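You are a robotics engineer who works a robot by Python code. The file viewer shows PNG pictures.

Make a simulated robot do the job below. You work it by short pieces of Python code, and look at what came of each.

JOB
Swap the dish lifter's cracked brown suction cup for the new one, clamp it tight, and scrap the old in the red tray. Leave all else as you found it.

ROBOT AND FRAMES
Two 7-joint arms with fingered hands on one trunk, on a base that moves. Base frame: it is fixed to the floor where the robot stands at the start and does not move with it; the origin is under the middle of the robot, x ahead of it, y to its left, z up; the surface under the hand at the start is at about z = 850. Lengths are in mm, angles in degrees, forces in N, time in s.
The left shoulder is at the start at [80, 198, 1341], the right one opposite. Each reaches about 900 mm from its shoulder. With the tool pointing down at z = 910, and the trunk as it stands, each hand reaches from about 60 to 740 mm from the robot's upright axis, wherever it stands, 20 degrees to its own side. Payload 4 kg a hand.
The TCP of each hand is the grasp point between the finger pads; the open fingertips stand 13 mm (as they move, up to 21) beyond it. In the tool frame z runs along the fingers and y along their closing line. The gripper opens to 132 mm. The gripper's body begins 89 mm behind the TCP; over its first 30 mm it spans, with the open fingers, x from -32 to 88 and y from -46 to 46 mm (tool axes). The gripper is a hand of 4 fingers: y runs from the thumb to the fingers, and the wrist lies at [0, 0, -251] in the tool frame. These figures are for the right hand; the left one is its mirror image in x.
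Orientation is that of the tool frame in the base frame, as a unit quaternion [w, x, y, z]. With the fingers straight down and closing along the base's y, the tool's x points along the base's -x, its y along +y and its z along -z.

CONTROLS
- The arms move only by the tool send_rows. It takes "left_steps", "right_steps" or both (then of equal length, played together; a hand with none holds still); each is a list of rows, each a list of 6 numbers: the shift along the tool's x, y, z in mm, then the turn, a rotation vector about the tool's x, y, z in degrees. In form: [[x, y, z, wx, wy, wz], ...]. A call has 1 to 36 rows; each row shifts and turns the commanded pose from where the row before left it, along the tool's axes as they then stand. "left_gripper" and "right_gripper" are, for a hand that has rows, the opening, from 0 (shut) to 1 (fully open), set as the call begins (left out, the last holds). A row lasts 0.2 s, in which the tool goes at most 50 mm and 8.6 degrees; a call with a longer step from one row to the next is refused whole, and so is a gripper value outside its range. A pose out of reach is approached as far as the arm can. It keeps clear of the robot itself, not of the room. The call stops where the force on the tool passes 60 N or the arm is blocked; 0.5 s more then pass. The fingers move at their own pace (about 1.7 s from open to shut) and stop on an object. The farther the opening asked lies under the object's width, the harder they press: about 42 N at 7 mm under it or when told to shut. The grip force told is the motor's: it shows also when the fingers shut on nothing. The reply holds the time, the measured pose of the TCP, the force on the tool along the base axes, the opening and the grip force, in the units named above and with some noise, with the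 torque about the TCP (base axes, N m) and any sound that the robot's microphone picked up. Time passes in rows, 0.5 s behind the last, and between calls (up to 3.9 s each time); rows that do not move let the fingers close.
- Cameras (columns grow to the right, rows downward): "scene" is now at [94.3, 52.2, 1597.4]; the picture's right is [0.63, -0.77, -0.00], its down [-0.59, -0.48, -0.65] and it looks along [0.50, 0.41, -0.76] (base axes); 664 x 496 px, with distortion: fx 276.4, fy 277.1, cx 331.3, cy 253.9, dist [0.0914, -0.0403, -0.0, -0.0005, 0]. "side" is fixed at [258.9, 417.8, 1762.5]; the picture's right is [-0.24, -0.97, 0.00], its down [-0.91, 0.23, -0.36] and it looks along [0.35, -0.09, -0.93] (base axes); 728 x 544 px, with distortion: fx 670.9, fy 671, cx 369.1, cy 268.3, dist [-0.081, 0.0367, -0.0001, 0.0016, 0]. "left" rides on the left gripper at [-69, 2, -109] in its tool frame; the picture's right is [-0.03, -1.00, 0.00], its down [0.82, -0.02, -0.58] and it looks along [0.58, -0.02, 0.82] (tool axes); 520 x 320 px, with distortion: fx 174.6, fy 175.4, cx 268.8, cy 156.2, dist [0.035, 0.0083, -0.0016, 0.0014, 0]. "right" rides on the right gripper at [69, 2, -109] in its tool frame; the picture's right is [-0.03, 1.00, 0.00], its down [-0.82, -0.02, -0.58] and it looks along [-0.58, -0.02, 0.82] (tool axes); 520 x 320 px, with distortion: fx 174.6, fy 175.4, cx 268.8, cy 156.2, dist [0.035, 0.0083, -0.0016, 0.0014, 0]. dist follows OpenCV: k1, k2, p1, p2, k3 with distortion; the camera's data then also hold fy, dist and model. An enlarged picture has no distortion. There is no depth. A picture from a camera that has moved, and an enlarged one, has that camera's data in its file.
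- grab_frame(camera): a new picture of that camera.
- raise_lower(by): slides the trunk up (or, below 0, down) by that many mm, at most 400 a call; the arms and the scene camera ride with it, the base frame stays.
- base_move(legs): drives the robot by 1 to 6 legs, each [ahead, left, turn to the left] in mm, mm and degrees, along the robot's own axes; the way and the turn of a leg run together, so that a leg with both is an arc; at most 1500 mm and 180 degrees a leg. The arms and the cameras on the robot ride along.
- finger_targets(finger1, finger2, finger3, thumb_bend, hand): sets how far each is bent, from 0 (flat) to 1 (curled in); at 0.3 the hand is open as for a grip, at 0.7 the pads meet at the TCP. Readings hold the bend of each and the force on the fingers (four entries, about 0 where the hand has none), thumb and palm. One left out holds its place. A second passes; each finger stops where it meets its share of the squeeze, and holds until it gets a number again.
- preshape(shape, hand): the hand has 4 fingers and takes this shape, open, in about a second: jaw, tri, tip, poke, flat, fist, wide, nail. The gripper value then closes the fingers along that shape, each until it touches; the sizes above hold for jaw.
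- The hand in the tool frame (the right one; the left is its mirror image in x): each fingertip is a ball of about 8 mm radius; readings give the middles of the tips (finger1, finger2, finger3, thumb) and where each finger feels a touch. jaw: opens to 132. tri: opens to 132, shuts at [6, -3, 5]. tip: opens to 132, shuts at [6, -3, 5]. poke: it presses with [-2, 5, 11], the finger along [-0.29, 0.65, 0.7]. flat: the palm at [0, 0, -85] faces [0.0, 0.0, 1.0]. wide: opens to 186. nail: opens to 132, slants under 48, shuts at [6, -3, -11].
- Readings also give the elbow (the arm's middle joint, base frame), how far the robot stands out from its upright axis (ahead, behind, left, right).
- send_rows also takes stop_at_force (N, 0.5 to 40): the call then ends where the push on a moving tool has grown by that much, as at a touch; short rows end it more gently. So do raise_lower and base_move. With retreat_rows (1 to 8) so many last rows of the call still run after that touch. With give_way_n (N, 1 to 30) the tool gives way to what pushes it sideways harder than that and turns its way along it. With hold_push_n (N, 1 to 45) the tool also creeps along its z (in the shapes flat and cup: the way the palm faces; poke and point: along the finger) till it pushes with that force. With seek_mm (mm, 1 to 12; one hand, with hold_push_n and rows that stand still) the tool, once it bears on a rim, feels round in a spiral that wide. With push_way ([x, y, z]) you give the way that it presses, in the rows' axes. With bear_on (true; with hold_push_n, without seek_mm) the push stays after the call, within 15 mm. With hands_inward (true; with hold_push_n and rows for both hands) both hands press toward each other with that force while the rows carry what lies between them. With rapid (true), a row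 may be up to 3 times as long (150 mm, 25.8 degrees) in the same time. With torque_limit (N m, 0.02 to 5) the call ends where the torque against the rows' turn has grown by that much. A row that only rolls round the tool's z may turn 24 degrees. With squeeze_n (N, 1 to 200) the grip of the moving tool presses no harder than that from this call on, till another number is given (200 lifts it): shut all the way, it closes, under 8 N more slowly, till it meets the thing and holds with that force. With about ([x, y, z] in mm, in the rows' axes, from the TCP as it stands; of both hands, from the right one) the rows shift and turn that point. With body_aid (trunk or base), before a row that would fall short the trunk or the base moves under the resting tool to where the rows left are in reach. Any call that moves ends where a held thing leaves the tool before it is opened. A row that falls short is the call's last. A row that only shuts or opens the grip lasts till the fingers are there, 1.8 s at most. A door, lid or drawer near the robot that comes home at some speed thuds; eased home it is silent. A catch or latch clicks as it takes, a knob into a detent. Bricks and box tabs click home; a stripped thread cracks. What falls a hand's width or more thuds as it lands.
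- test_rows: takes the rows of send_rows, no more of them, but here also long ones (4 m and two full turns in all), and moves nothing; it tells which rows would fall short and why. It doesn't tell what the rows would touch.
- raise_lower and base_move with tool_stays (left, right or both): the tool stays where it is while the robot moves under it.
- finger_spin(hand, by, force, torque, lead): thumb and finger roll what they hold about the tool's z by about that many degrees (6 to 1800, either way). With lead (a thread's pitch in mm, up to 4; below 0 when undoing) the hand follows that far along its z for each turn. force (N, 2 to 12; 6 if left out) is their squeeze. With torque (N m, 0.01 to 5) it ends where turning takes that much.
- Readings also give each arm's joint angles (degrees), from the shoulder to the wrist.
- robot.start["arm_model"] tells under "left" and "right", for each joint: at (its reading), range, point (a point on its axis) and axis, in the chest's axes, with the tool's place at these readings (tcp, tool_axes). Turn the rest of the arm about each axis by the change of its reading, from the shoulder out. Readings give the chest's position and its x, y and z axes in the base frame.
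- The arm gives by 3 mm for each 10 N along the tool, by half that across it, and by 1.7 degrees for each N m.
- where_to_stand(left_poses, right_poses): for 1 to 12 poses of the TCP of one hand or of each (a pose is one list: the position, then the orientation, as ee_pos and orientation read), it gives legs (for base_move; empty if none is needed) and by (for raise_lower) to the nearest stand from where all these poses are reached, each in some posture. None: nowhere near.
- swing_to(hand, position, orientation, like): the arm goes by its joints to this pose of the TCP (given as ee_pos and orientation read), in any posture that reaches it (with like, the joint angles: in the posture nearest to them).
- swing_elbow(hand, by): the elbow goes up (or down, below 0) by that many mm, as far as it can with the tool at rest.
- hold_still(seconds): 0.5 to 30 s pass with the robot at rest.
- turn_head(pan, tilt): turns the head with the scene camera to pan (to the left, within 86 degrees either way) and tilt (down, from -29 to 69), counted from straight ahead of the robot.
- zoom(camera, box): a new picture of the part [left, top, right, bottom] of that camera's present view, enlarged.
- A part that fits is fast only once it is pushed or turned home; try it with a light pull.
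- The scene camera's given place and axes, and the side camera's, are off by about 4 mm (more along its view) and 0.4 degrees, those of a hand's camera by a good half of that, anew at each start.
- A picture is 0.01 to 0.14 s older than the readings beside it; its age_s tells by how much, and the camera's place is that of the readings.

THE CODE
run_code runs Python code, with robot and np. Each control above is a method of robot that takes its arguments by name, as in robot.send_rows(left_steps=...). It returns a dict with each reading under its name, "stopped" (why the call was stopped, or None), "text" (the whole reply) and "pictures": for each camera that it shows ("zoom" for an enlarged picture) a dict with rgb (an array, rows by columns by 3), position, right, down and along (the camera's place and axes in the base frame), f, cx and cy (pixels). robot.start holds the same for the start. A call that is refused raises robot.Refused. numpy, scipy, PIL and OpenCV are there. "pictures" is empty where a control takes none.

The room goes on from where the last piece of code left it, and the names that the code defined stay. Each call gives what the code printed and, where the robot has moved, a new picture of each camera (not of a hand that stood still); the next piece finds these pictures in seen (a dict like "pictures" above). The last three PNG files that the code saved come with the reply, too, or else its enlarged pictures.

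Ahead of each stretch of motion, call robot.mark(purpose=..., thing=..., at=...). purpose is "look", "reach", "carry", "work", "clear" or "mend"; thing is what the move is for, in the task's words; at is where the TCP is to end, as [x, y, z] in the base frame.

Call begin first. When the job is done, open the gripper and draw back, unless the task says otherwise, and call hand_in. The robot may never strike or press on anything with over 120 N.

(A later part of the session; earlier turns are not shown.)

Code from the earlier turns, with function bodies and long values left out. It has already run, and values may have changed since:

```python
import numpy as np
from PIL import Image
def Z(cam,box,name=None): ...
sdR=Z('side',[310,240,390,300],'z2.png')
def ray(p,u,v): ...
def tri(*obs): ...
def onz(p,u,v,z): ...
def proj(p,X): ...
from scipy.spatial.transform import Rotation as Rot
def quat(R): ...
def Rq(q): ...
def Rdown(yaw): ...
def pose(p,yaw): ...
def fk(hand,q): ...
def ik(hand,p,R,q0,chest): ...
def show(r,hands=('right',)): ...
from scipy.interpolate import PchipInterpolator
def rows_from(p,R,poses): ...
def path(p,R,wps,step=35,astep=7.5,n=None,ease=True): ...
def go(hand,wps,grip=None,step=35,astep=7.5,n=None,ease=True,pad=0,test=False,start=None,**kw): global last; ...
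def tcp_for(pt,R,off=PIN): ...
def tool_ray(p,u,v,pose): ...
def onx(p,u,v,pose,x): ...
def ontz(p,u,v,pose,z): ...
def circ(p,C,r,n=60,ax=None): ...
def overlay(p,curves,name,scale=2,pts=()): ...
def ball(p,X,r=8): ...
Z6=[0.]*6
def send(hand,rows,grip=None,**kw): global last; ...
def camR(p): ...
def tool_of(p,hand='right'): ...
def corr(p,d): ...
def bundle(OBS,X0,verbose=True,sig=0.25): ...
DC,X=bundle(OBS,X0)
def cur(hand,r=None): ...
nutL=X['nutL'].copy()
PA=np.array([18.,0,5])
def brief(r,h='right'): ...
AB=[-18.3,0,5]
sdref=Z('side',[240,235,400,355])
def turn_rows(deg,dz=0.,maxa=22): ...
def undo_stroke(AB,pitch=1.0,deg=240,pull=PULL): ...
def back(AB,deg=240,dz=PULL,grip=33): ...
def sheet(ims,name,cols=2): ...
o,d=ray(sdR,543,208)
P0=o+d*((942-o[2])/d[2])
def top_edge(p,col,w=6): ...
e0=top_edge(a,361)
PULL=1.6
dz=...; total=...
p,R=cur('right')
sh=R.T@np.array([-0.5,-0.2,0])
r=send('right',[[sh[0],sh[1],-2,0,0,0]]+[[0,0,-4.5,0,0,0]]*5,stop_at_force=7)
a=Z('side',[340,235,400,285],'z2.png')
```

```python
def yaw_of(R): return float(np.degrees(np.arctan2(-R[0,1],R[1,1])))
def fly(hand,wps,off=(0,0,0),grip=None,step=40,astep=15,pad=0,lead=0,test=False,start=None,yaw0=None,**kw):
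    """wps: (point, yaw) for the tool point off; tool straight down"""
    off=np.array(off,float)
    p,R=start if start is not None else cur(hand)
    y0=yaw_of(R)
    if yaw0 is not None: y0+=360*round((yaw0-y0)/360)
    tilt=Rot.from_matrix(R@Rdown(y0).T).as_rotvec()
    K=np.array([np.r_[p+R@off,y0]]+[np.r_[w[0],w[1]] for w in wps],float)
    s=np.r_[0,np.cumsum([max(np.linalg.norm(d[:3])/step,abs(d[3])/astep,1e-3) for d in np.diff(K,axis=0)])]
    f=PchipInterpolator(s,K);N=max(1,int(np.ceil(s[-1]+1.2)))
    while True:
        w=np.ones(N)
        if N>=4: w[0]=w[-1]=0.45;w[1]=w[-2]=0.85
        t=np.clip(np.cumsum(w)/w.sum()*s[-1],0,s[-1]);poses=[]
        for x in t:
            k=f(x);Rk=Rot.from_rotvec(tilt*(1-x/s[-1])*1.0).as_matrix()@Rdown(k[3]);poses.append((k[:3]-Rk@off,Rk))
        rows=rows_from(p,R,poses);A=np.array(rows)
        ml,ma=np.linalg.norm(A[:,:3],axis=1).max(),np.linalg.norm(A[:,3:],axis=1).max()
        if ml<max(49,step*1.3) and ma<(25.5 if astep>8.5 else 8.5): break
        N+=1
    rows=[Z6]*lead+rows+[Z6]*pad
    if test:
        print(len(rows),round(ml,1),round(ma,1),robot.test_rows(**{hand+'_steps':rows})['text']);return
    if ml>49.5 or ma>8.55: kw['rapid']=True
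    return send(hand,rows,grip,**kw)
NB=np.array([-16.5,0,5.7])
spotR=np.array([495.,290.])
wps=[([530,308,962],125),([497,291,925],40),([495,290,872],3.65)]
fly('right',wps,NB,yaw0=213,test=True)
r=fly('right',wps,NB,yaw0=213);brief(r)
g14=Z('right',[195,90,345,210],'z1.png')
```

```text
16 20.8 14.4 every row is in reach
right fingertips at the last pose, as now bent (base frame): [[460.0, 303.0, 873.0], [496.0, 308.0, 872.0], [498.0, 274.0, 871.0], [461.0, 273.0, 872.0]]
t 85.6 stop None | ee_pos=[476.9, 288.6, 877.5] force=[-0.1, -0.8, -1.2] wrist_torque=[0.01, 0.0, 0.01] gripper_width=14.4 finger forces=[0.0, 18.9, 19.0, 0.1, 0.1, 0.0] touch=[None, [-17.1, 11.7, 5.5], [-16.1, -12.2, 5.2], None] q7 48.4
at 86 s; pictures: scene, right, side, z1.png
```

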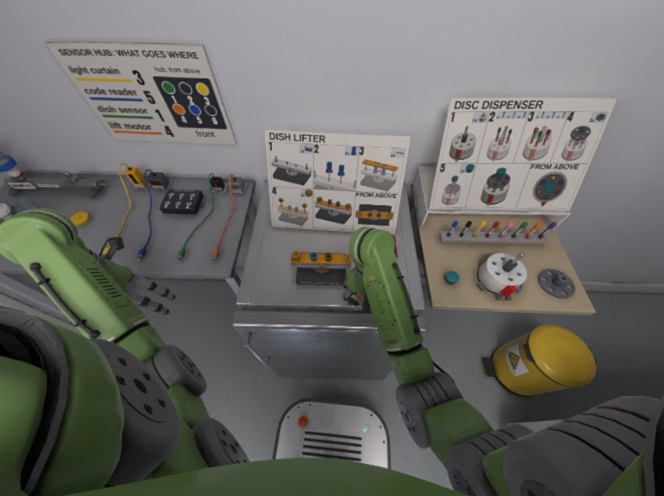

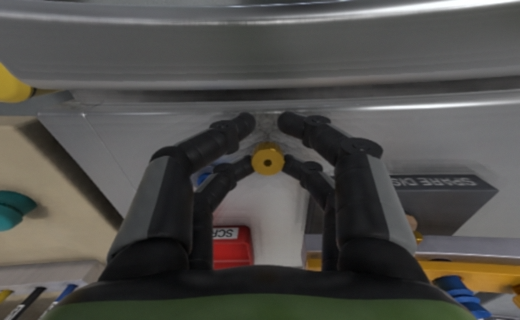

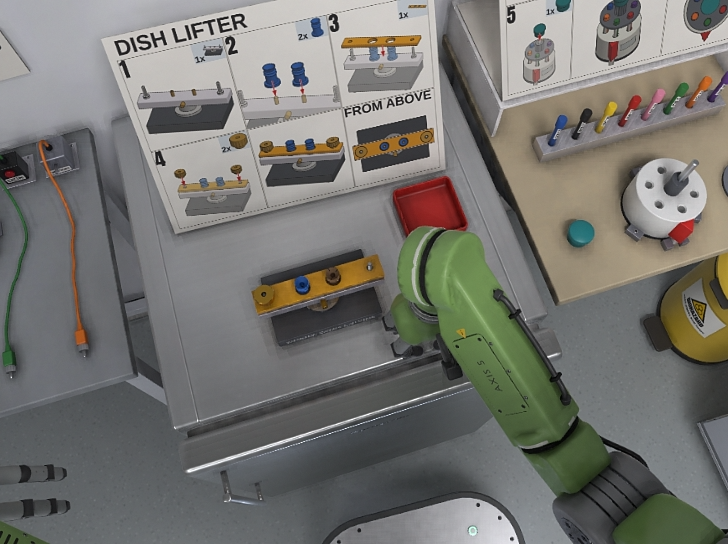

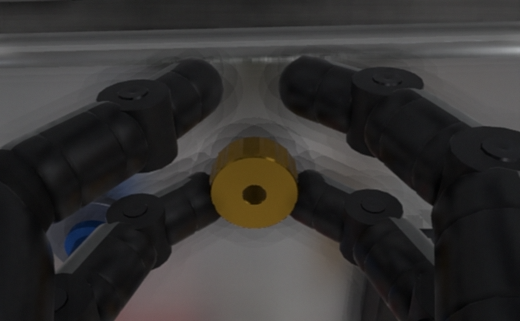

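```python
sd_studR=Z('side',[340,235,400,285],'z2.png');sc_studR=Z('scene',[322,243,356,269],'z3.png')
r=send('right',[[0,0,3,0,0,0]]*2+[[0,0,1.5,0,0,0]]*7,stop_at_force=2.5);brief(r)
g15=Z('right',[215,110,325,200],'z1.png');print(tool_of(g15)[0])
```

```text
t 87.9 stop stopped in row 8 (right hand): the force on the tool changed by as much as was asked; the commanded pose now lies on the row's line, as far along as the tool got | ee_pos=[479.2, 288.2, 866.7] force=[0.0, -0.9, -0.1] wrist_torque=[0.04, 0.01, -0.01] gripper_width=14.4 finger forces=[0.0, 19.2, 19.2, 0.0, 0.0, 0.1] touch=[None, [-17.1, 10.6, 5.3], [-16.6, -10.6, 5.8], None] q7 51.3
[479.29797947 288.2682396  865.67762324]
at 88 s; pictures: scene, right, side, z2.png, z3.png, z1.png
```

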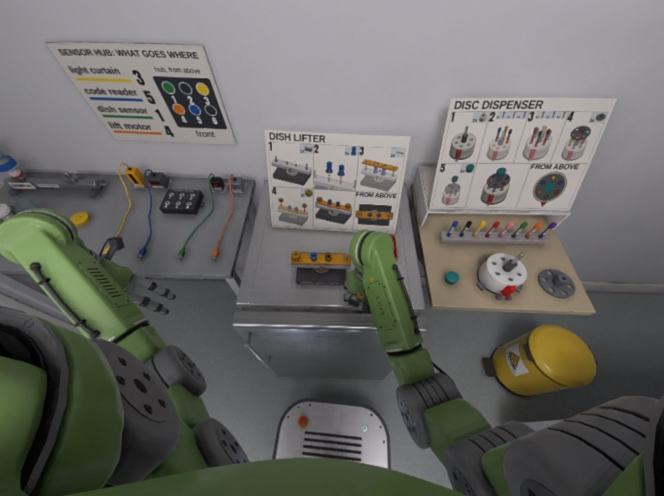

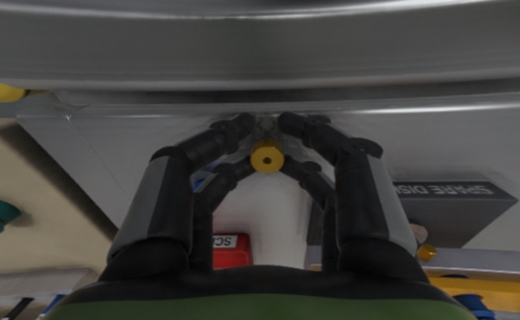

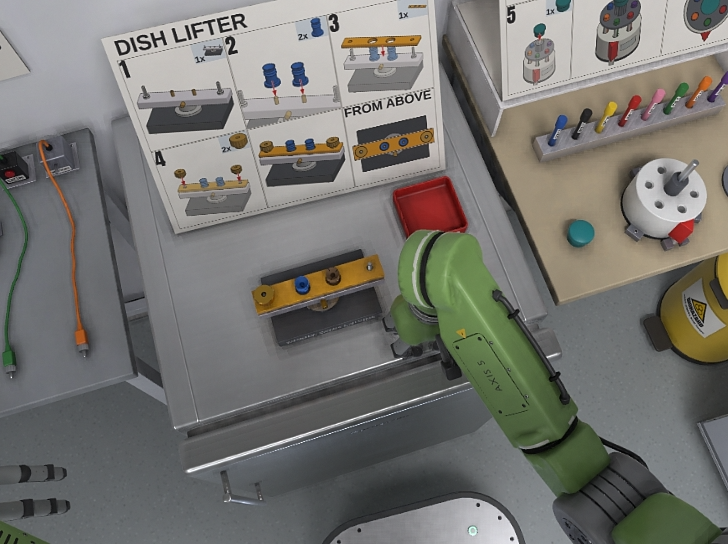

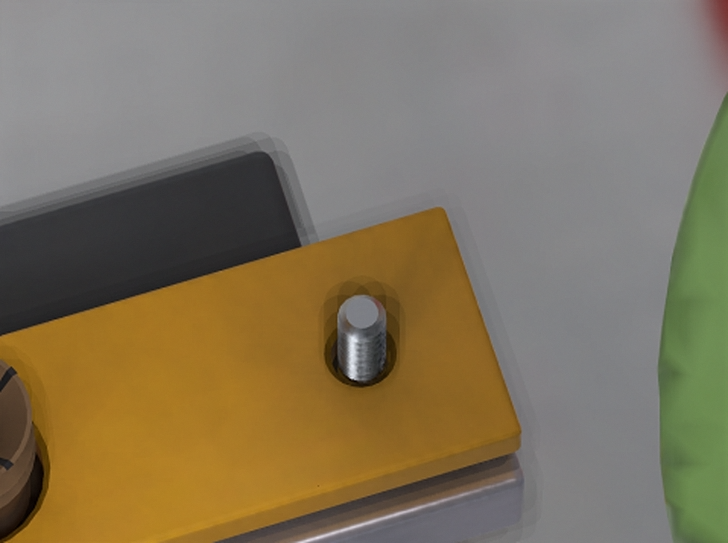

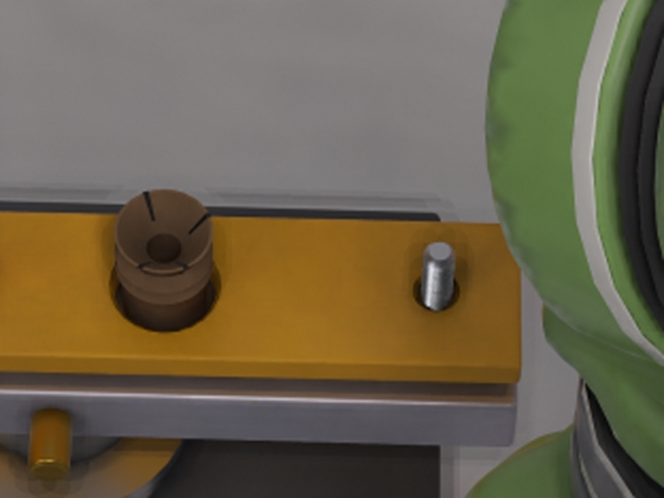

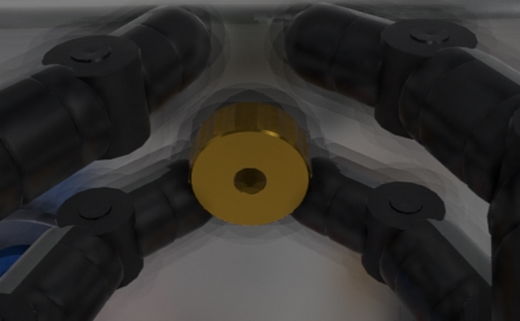

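```python
robot.mark(purpose='clear',thing="right thumb nut",at=[479,288,900])
r=send('right',[Z6],grip=36/132);brief(r)
g16=Z('right',[215,110,325,200],'z1.png')
p,R=cur('right');pa=p+R@PA
robot.mark(purpose='reach',thing="dish lifter's left thumb nut",at=list(tcp_for(nutL-[0,0,6.5],Rdown(-26.35),PA)))
wps=[(pa+[0,0,45],3.65),([490,350,960],-5),([545,460,975],-22),(np.r_[nutL[:2],958],-26.35)]
r=fly('right',wps,PA,astep=8,step=38,pad=1);brief(r)
g17=Z('right',[205,70,335,170]);q=corr(g17,DC);overlay(q,[circ(q,nutL,13)],'z2.png')
P,R=tool_of(g17);print(P+R@PA)
sd_nutR=Z('side',[385,305,445,355],'z3.png')
```

```text
t 89.2 stop None | ee_pos=[479.1, 289.1, 865.9] force=[-0.4, -0.2, -0.3] mean force=[0.11, -0.08, -0.22] wrist_torque=[0.02, 0.0, 0.01] gripper_width=33.4 finger forces=[0.0, 4.0, 4.2, 0.0, 0.0, 0.0] touch=[None, [-16.9, 10.7, 2.1], [-17.0, -11.1, 1.9], None] q7 51.5
t 92.4 stop None | ee_pos=[579.7, 477.8, 965.5] force=[0.0, 0.3, -0.3] wrist_torque=[0.03, 0.03, 0.03] gripper_width=35.4 finger forces=[0.0, 0.0, 0.0, 0.0, 0.1, 0.0] q7 96.6
[562.36860074 485.95683439 961.97664853]
at 92 s; pictures: scene, right, side, z1.png, z2.png, z3.png
```

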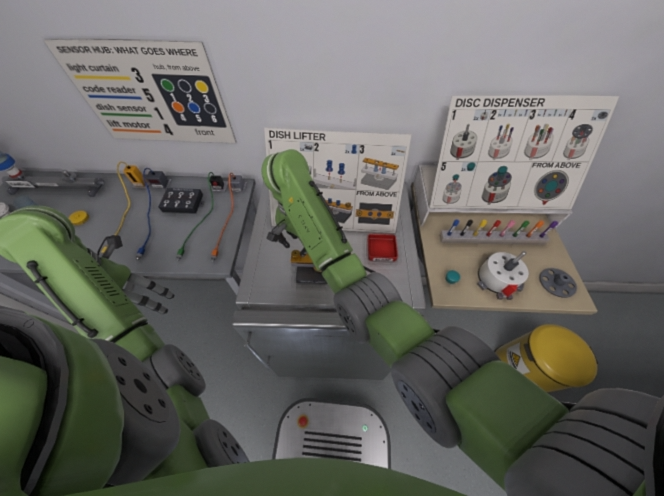

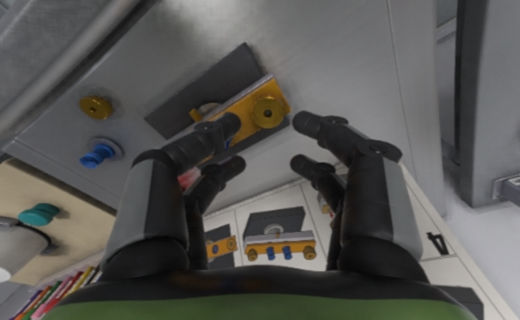

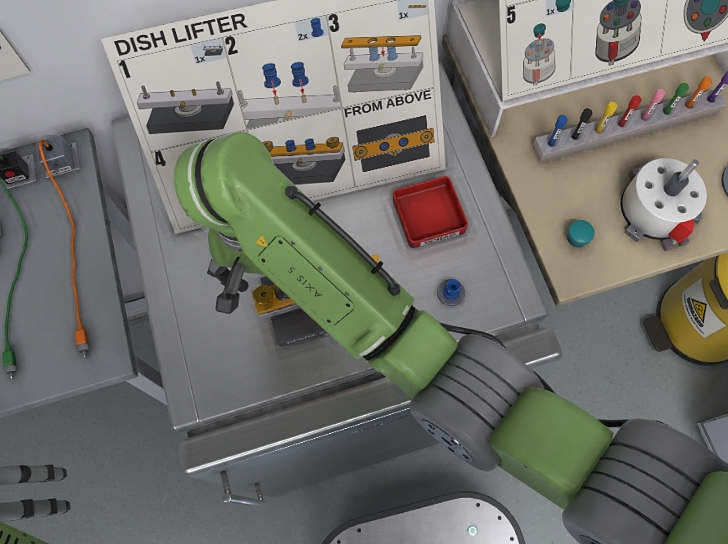

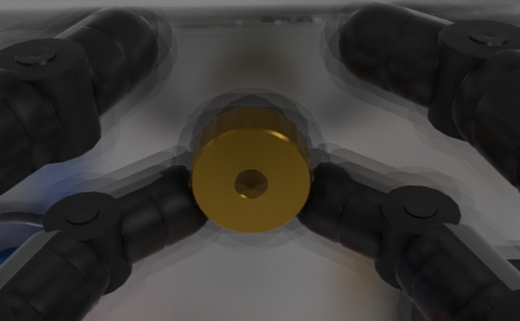

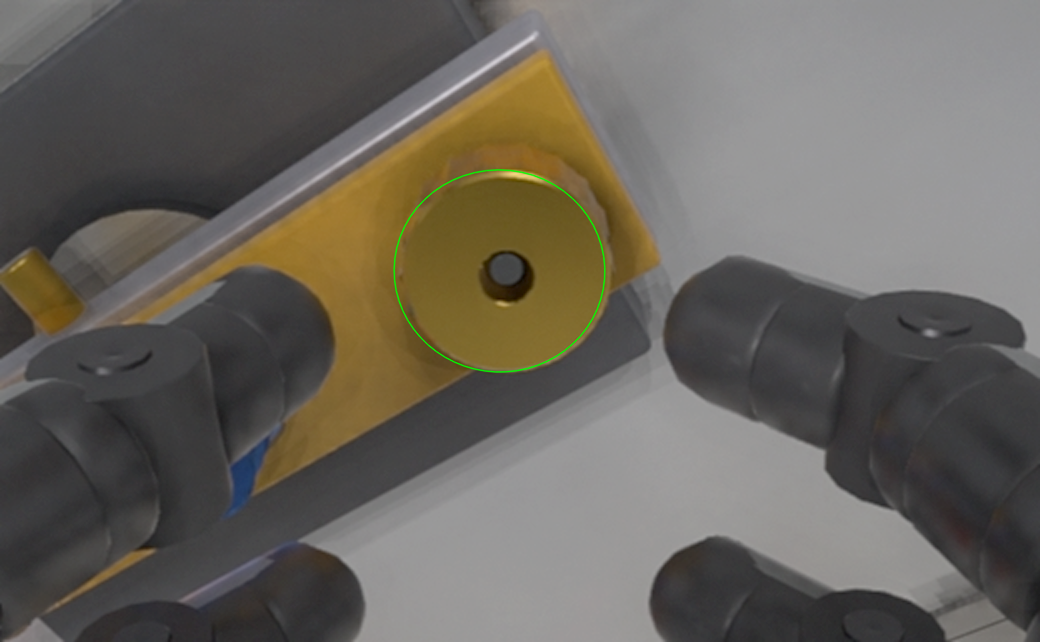

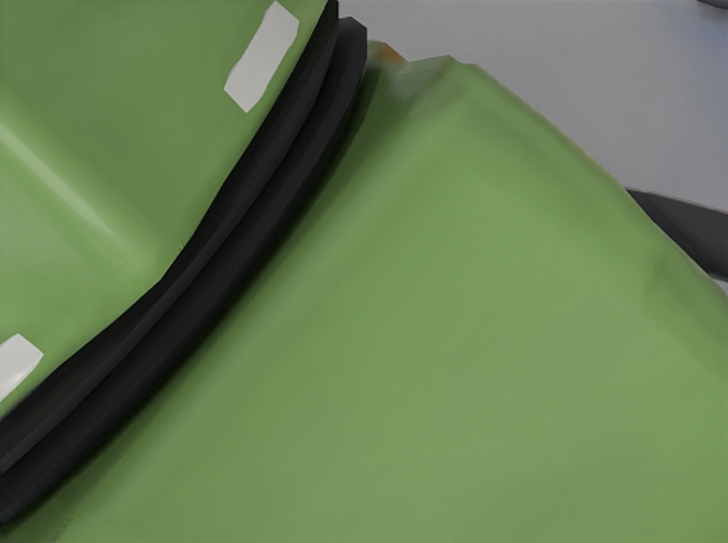

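```python
g18=Z('right',[60,80,150,180],'z1.png');q=corr(g18,DC)
overlay(q,[circ(q,[491.5,289.5,868],13)],'z1.png')
# nut L in the tool frame
P,R=tool_of(g17);qq=corr(g17,DC);S=onz(qq,253,138,941.5);print(S,R.T@(S-P))
```

```text
[563.5 486.  941.5] [17.00049799  0.41805459 25.47928926]
at 92 s; pictures: z1.png
```

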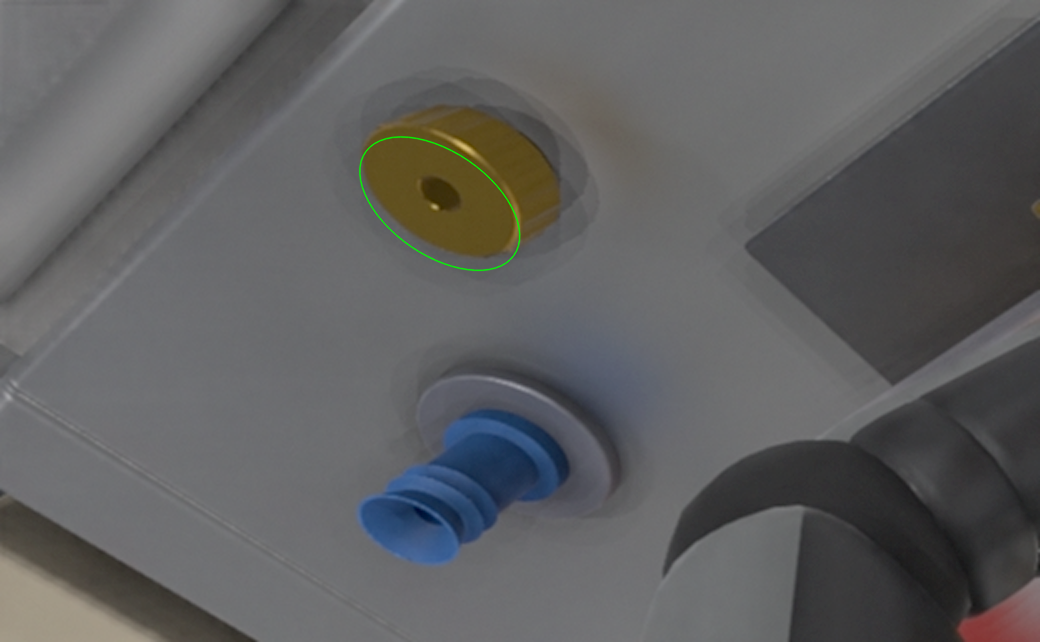

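```python
def tproj(p,t,hand='right'):
    P,R=tool_of(p,hand);return proj(corr(p,DCS[hand]),P+R@np.array(t,float))
def tcirc(p,t,r,hand='right'):
    return np.array([tproj(p,np.array(t)+r*np.array([np.cos(a),np.sin(a),0]),hand) for a in np.linspace(0,2*np.pi,50)])
def tpoint(p,u,v,z,hand='right'):
    o,d=tool_ray(corr(p,DCS[hand]),u,v,tool_of(p,hand));return (o+d*(z-o[2])/d[2]).round(2)
DCS={'right':DC,'left':np.zeros(6)}
r=send('right',[[-0.6,0.25,6,0,0,0],[-0.4,0.15,9,0,0,0],[0,0,7.5,0,0,0],[0,0,3.4,0,0,0],Z6],grip=33/132);brief(r)
g19=Z('right',[215,85,325,165]);overlay(g19,[tcirc(g19,[18,0,-1],13),tcirc(g19,[18,0,-1],3.3)],'z1.png');print(tool_of(g19)[0])
```

```text
t 93.6 stop None | ee_pos=[580.5, 476.8, 940.2] force=[2.1, -1.0, 2.9] wrist_torque=[-0.11, 0.0, 0.03] gripper_width=32.8 finger forces=[0.0, 0.0, 2.7, 0.1, 0.1, 0.0] touch=[None, None, [-13.5, -39.1, -1.9], None] q7 101.7
[578.11000225 475.31635113 939.96507977]
at 94 s; pictures: scene, right, side, z1.png
```

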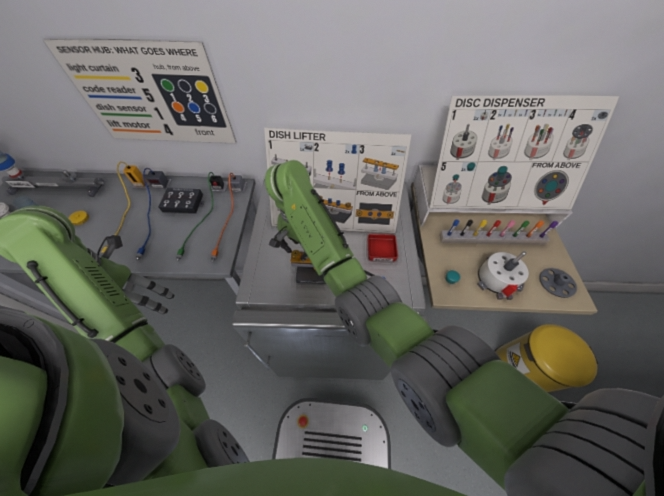

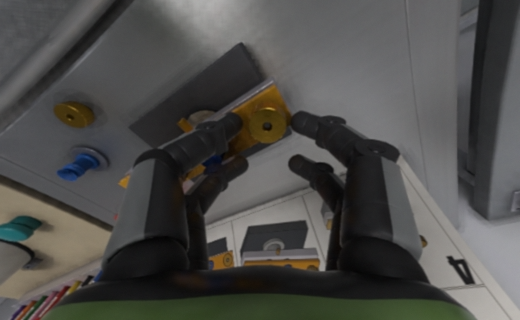

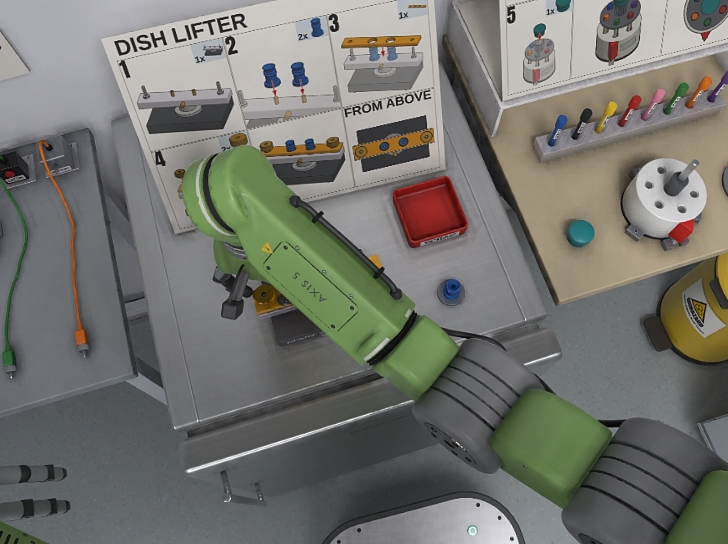

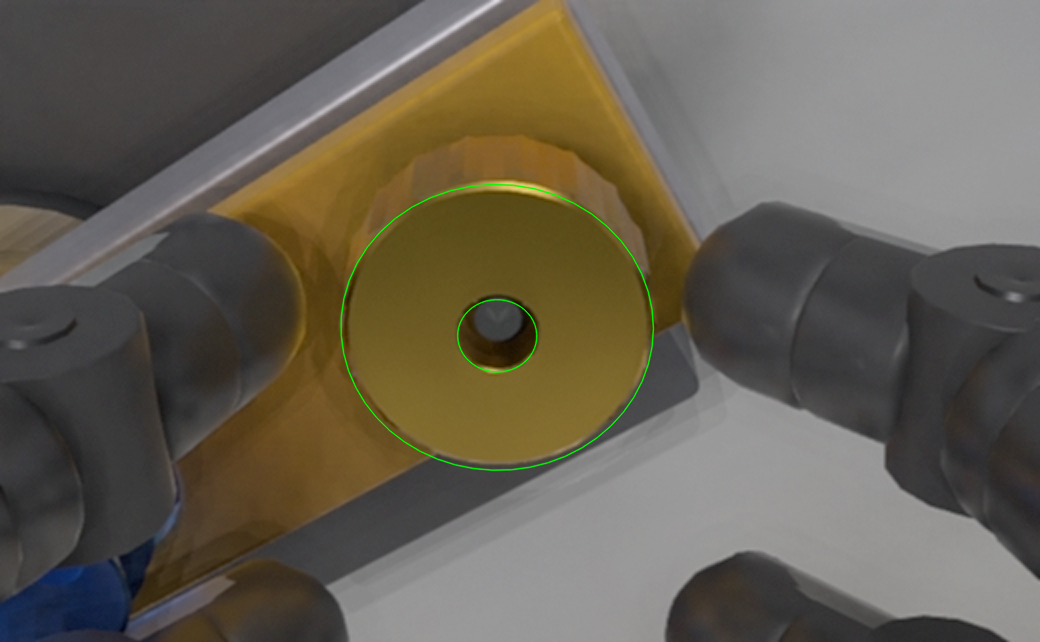

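```python
robot.mark(purpose='work',thing="undo the left thumb nut",at=[548,475,941])
AA=[18.,0,5]
r=send('right',[Z6]*2,grip=14/132,squeeze_n=18);brief(r)
g20=Z('right',[215,85,325,165])
r=send('right',[[0,0,0,0,0,-5]]*4,about=AA,torque_limit=0.8);brief(r)
g21=Z('right',[215,85,325,165]);sheet([g20['rgb'],g21['rgb']],'z1.png')
a=Z('side',[240,235,400,355]);Image.fromarray(((a['rgb'].astype(int)+sdref['rgb'])//2).astype(np.uint8)).save('z2.png')
```

```text
t 95.1 stop None | ee_pos=[579.8, 476.2, 938.0] force=[-0.5, -0.7, -1.1] mean force=[0.32, -0.28, 1.0] wrist_torque=[0.0, -0.05, 0.06] gripper_width=19.1 finger forces=[7.9, 0.0, 0.0, 0.1, 8.0, 0.0] touch=[[17.5, 14.0, 5.6], None, None, [18.8, -12.1, 5.4]] q7 101.9
t 96.4 stop None | ee_pos=[581.9, 483.7, 938.7] force=[0.4, -2.6, 0.1] wrist_torque=[-0.02, -0.02, -0.03] gripper_width=18.5 finger forces=[6.4, 0.1, 0.1, 0.0, 8.2, 0.0] touch=[[18.2, 13.3, 4.7], None, None, [19.1, -11.2, 5.6]] q7 83.9
at 96 s; pictures: scene, right, side, z1.png, z2.png
```

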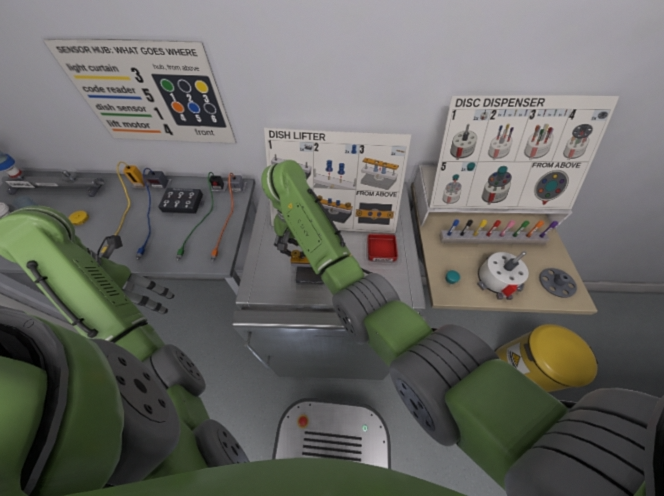

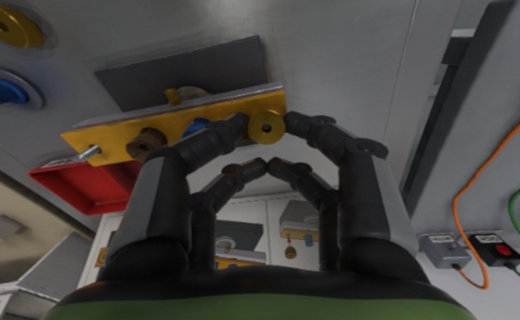

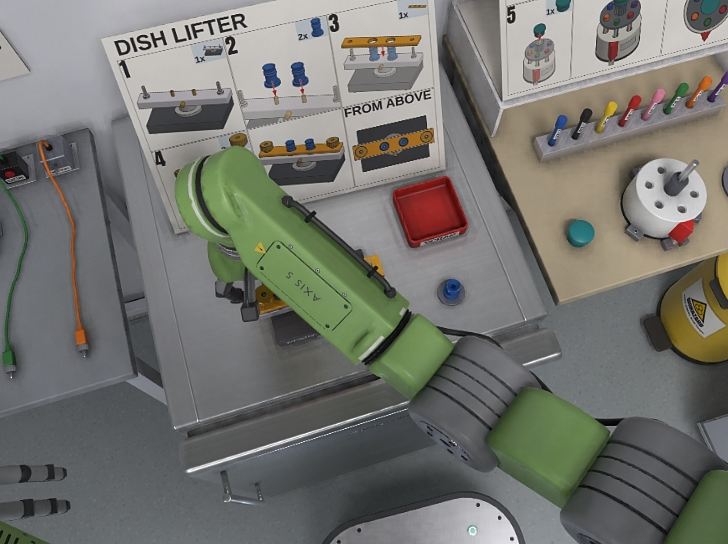

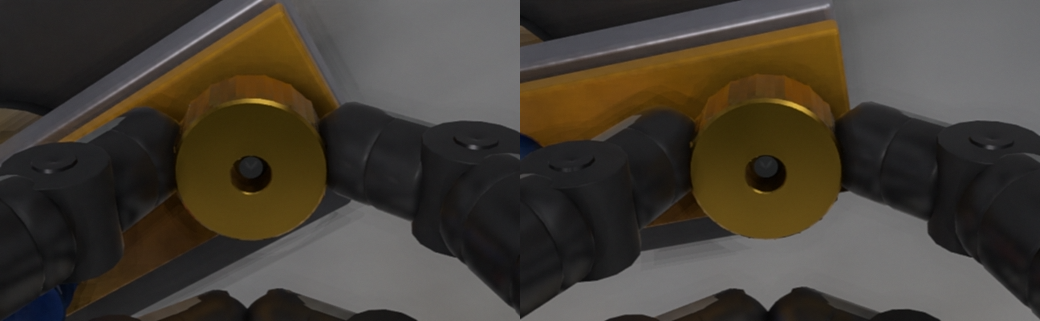

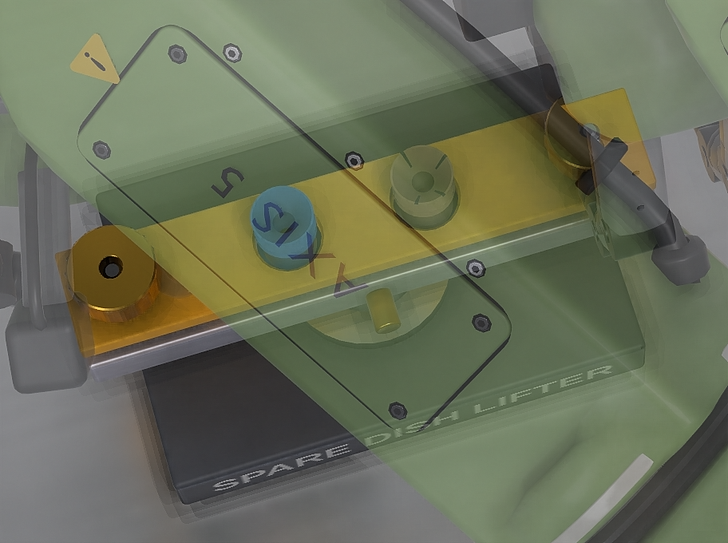

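```python
def back(AB,deg=220,dz=0,grip=32):
    r=send('right',[Z6]*3+turn_rows(deg,dz,24.5),grip=grip/132,about=AB,rapid=True)
    if r['stopped'] or max(r['right_finger forces'])>0.6:brief(r)
    return r
def stroke(AB,deg,dz,sq=14,maxa=21,pad=0,**kw):
    send('right',[Z6],grip=14/132,squeeze_n=sq)
    r=send('right',turn_rows(deg,dz,maxa)+[Z6]*pad,about=AB,rapid=True,**kw);brief(r)
    return r
total=20
r=send('right',turn_rows(-210,-230/360,21),about=AA,rapid=True);brief(r);total=230
ims=[Z('right',[215,85,325,165])['rgb']]
for i in range(4):
    back(AA)
    r=stroke(AA,-220,-220/360);total+=220
    ims.append(Z('right',[215,85,325,165])['rgb'])
    if r['stopped']:break
print(total);sheet(ims,'z1.png')
a=Z('side',[245,275,285,310],'z2.png')
```

```text
t 99.0 stop None | ee_pos=[547.1, 478.9, 939.5] force=[-1.4, 2.6, 0.8] wrist_torque=[0.0, 0.04, 0.03] gripper_width=17.7 finger forces=[15.0, 0.0, 0.0, 0.1, 18.2, 0.0] touch=[[17.9, 13.3, 4.9], None, None, [19.1, -11.4, 4.7]] q7 -124.3
t 106.9 stop None | ee_pos=[547.4, 478.8, 940.2] force=[-0.4, -1.4, 0.6] wrist_torque=[0.0, 0.0, -0.02] gripper_width=20.0 finger forces=[12.6, 0.0, 0.0, 0.0, 12.1, 0.1] touch=[[18.9, 12.9, 5.0], None, None, [18.5, -12.3, 4.4]] q7 -124.3
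t 114.6 stop None | ee_pos=[547.1, 478.0, 941.0] force=[1.6, 1.6, 0.4] wrist_torque=[0.02, 0.01, -0.01] gripper_width=17.7 finger forces=[13.1, 0.1, 0.1, 0.0, 14.0, 0.0] touch=[[18.3, 11.6, 4.6], None, None, [18.6, -13.1, 4.5]] q7 -124.9
t 122.5 stop None | ee_pos=[547.5, 478.7, 942.3] force=[-1.9, 1.8, -0.1] wrist_torque=[0.01, -0.01, 0.03] gripper_width=17.1 finger forces=[12.7, 0.0, 0.0, 0.0, 14.6, 0.0] touch=[[18.4, 12.4, 4.5], None, None, [19.2, -12.5, 5.0]] q7 -124.0
t 130.4 stop None | ee_pos=[545.8, 478.5, 942.6] force=[0.8, 1.8, 0.5] wrist_torque=[-0.01, 0.01, -0.01] gripper_width=17.0 finger forces=[13.6, 0.0, 0.0, 0.1, 14.6, 0.0] touch=[[17.1, 12.0, 5.5], None, None, [18.7, -12.3, 5.0]] q7 -123.5
1110
at 130 s; pictures: scene, right, side, z1.png, z2.png
```

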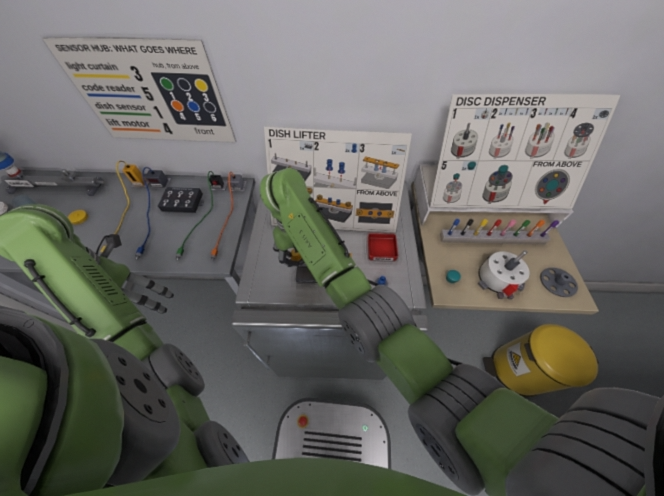

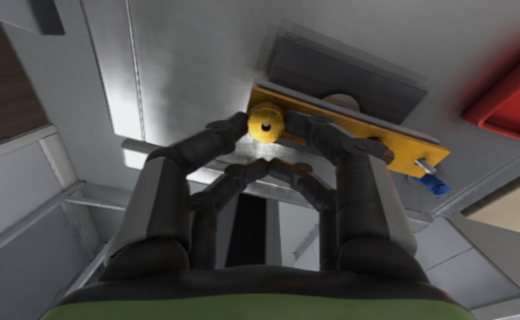

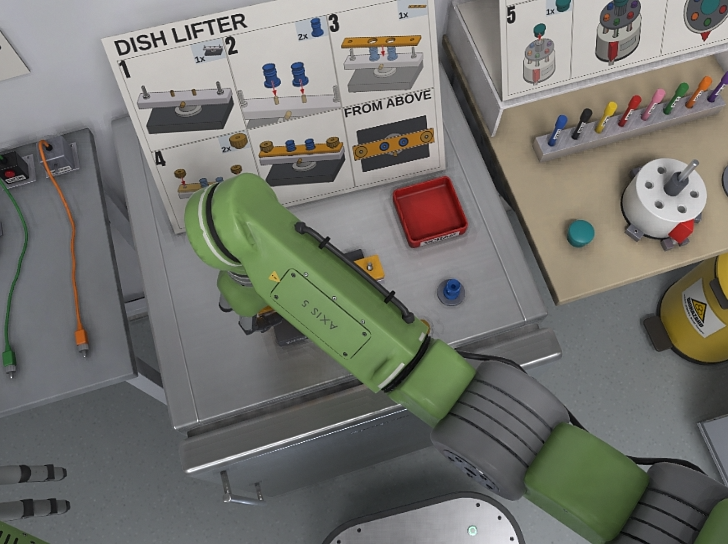

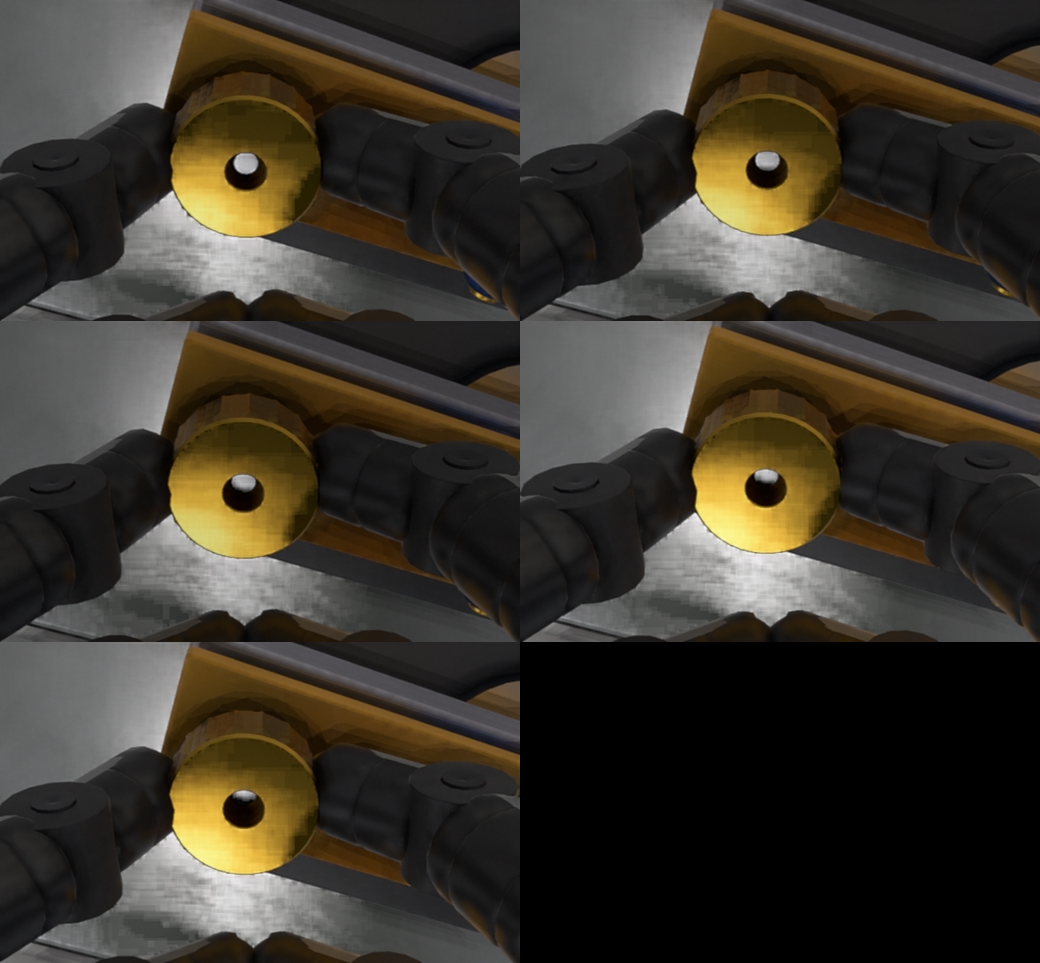

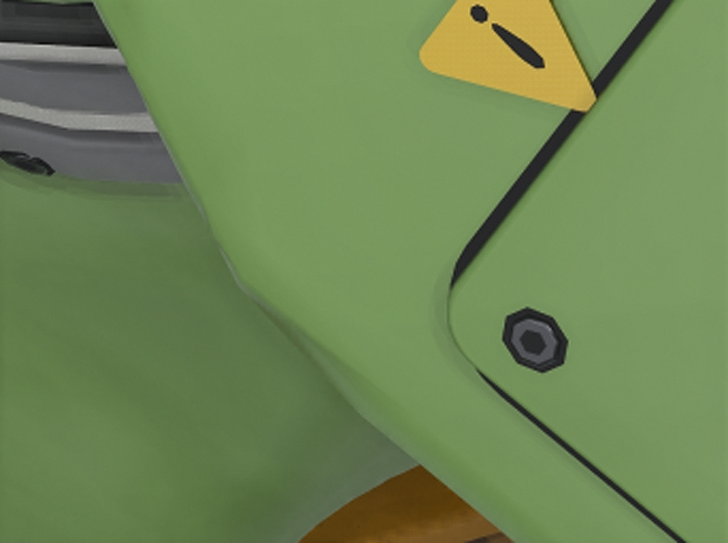

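```python
back(AA);r=stroke(AA,-220,-220/360);total+=220
ims=[Z('right',[215,85,325,165])['rgb']]
back(AA,deg=228);r=stroke(AA,-236,-236/360-1.6,sq=9,pad=3);total+=236
g22=Z('right',[215,85,325,165]);ims.append(g22['rgb']);sheet(ims,'z1.png');print(total)
```

```text
t 138.3 stop None | ee_pos=[548.1, 477.3, 944.0] force=[-3.1, 0.6, 0.4] wrist_torque=[0.01, 0.05, 0.01] gripper_width=17.2 finger forces=[12.7, 0.0, 0.0, 0.1, 14.2, 0.1] touch=[[18.7, 12.9, 4.8], None, None, [18.7, -12.2, 4.6]] q7 -123.1
t 147.0 stop None | ee_pos=[548.3, 476.0, 947.0] force=[-1.3, 1.4, -0.7] mean force=[-0.16, 1.07, -0.72] wrist_torque=[0.02, -0.01, 0.02] gripper_width=17.2 finger forces=[7.7, 0.0, 0.0, 0.1, 9.4, 0.0] touch=[[17.5, 13.7, 4.7], None, None, [19.7, -12.1, 5.9]] q7 -132.2
1566
at 147 s; pictures: scene, right, side, z1.png
```

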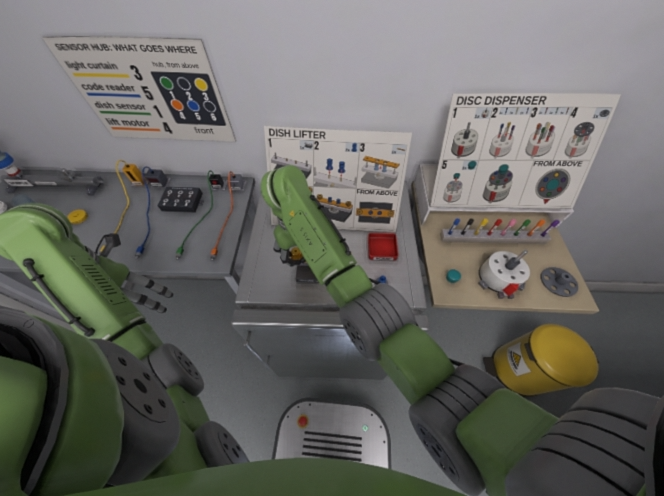

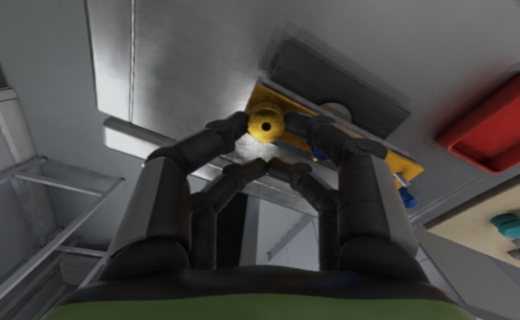

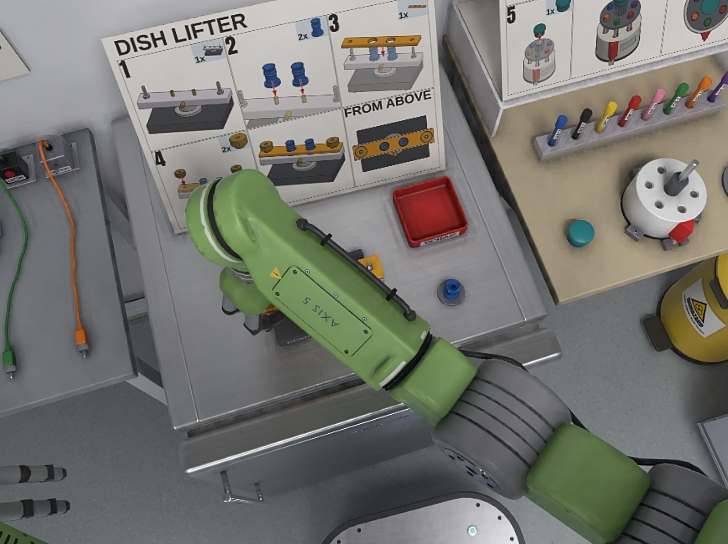

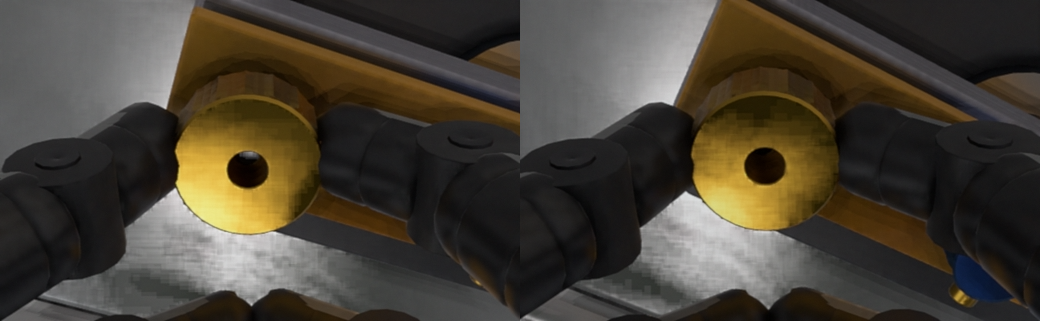

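```python
robot.mark(purpose='carry',thing="left thumb nut",at=[544,560,867])
r=send('right',[[0,0,-2,0,0,0]]+[[0,0,-4.5,0,0,0]]*4,stop_at_force=5);brief(r)
g23=Z('right',[215,85,325,165])
if not r['stopped']:
    NA=np.array([18.5,0,5.5])
    wps=[([552,525,962],150),([545,542,925],100),([545,542,870],93.65)]
    r=fly('right',wps,NA,yaw0=211,astep=12,step=30);brief(r)
g24=Z('right',[215,85,325,165]);sheet([g23['rgb'],g24['rgb']],'z1.png');print(tool_of(g24)[0])
```

```text
t 148.4 stop None | ee_pos=[547.5, 474.9, 965.8] force=[0.8, -0.3, 0.3] wrist_torque=[0.01, 0.0, -0.01] gripper_width=17.2 finger forces=[8.4, 0.0, 0.1, 0.0, 8.5, 0.1] touch=[[17.7, 13.1, 4.9], None, None, [19.9, -13.8, 5.1]] q7 -134.5
t 151.5 stop None | ee_pos=[546.6, 559.4, 877.1] force=[0.5, 0.2, -0.1] wrist_torque=[0.05, 0.03, -0.02] gripper_width=16.6 finger forces=[8.9, 0.0, 0.0, 0.1, 8.9, 0.0] touch=[[17.8, 12.8, 4.8], None, None, [19.4, -12.9, 5.6]] q7 5.8
[546.68298447 559.30269401 876.29461514]
at 151 s; pictures: scene, right, side, z1.png
```

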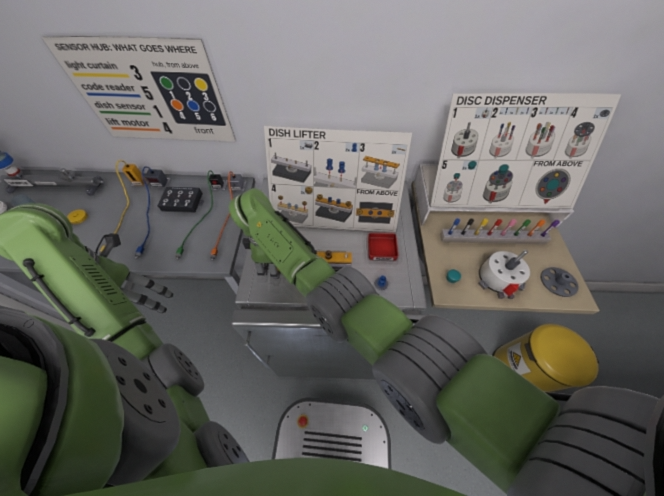

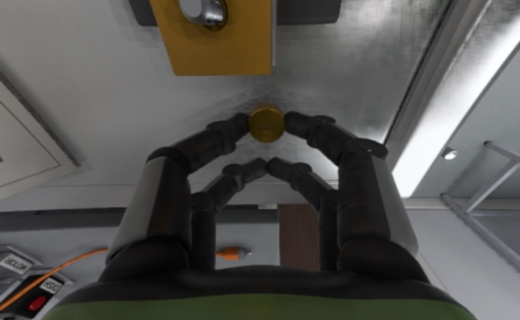

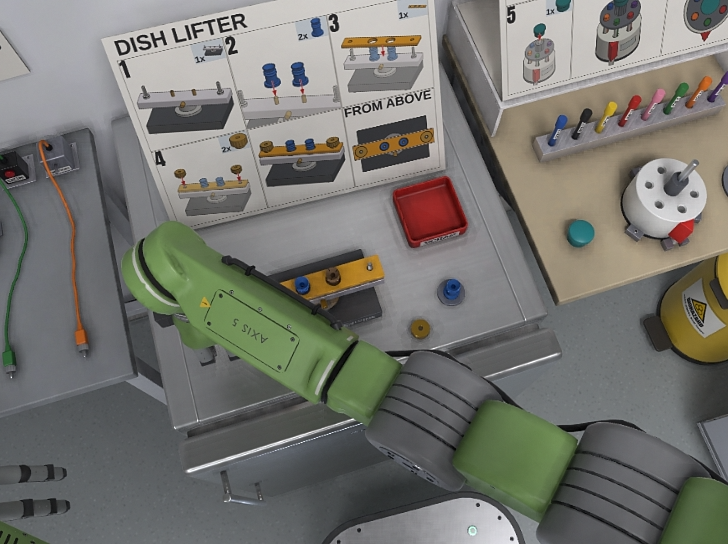

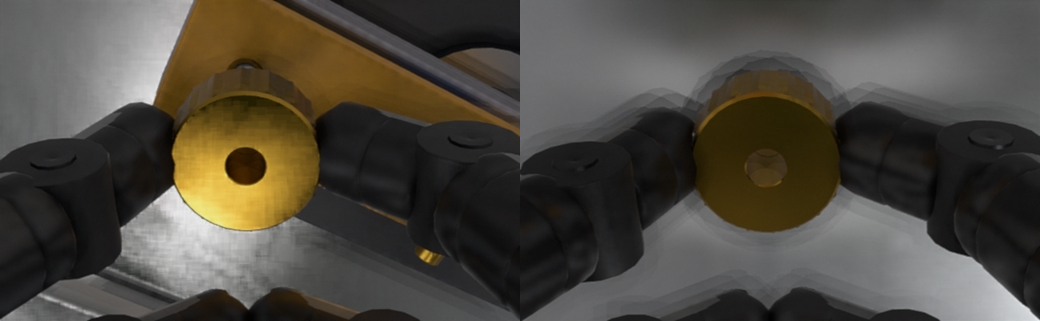

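```python
g25=Z('right',[140,0,300,100],'z2.png')
r=send('right',[[0,0,3,0,0,0]]*2+[[0,0,1.5,0,0,0]]*6,stop_at_force=2.5);brief(r)
g26=Z('right',[215,85,325,165]);print(tool_of(g26)[0])
robot.mark(purpose='clear',thing="left thumb nut",at=[546,559,900])
r=send('right',[Z6]*3,grip=38/132);brief(r)
g27=Z('right',[215,85,325,165]);print(tool_of(g27)[0]);sheet([g26['rgb'],g27['rgb']],'z1.png')
```

```text
t 153.4 stop stopped in row 7 (right hand): the force on the tool changed by as much as was asked; the commanded pose now lies on the row's line, as far along as the tool got | ee_pos=[546.5, 561.0, 868.2] force=[0.3, 0.5, 0.6] wrist_torque=[0.0, -0.03, -0.01] gripper_width=16.6 finger forces=[9.1, 0.0, 0.0, 0.0, 9.4, 0.0] touch=[[17.5, 12.6, 5.3], None, None, [18.9, -11.3, 6.4]] q7 7.3
[545.65552045 560.42931821 867.94376536]
t 155.0 stop None | ee_pos=[546.5, 560.6, 867.8] force=[0.4, -0.1, -0.3] mean force=[-0.14, 0.27, 0.2] wrist_torque=[0.0, -0.01, 0.03] gripper_width=38.3 finger forces=[0.0, 0.0, 0.0, 0.0, 0.1, 0.1] q7 7.2
[545.70232328 560.11074028 867.59707194]
at 155 s; pictures: scene, right, side, z2.png, z1.png
```

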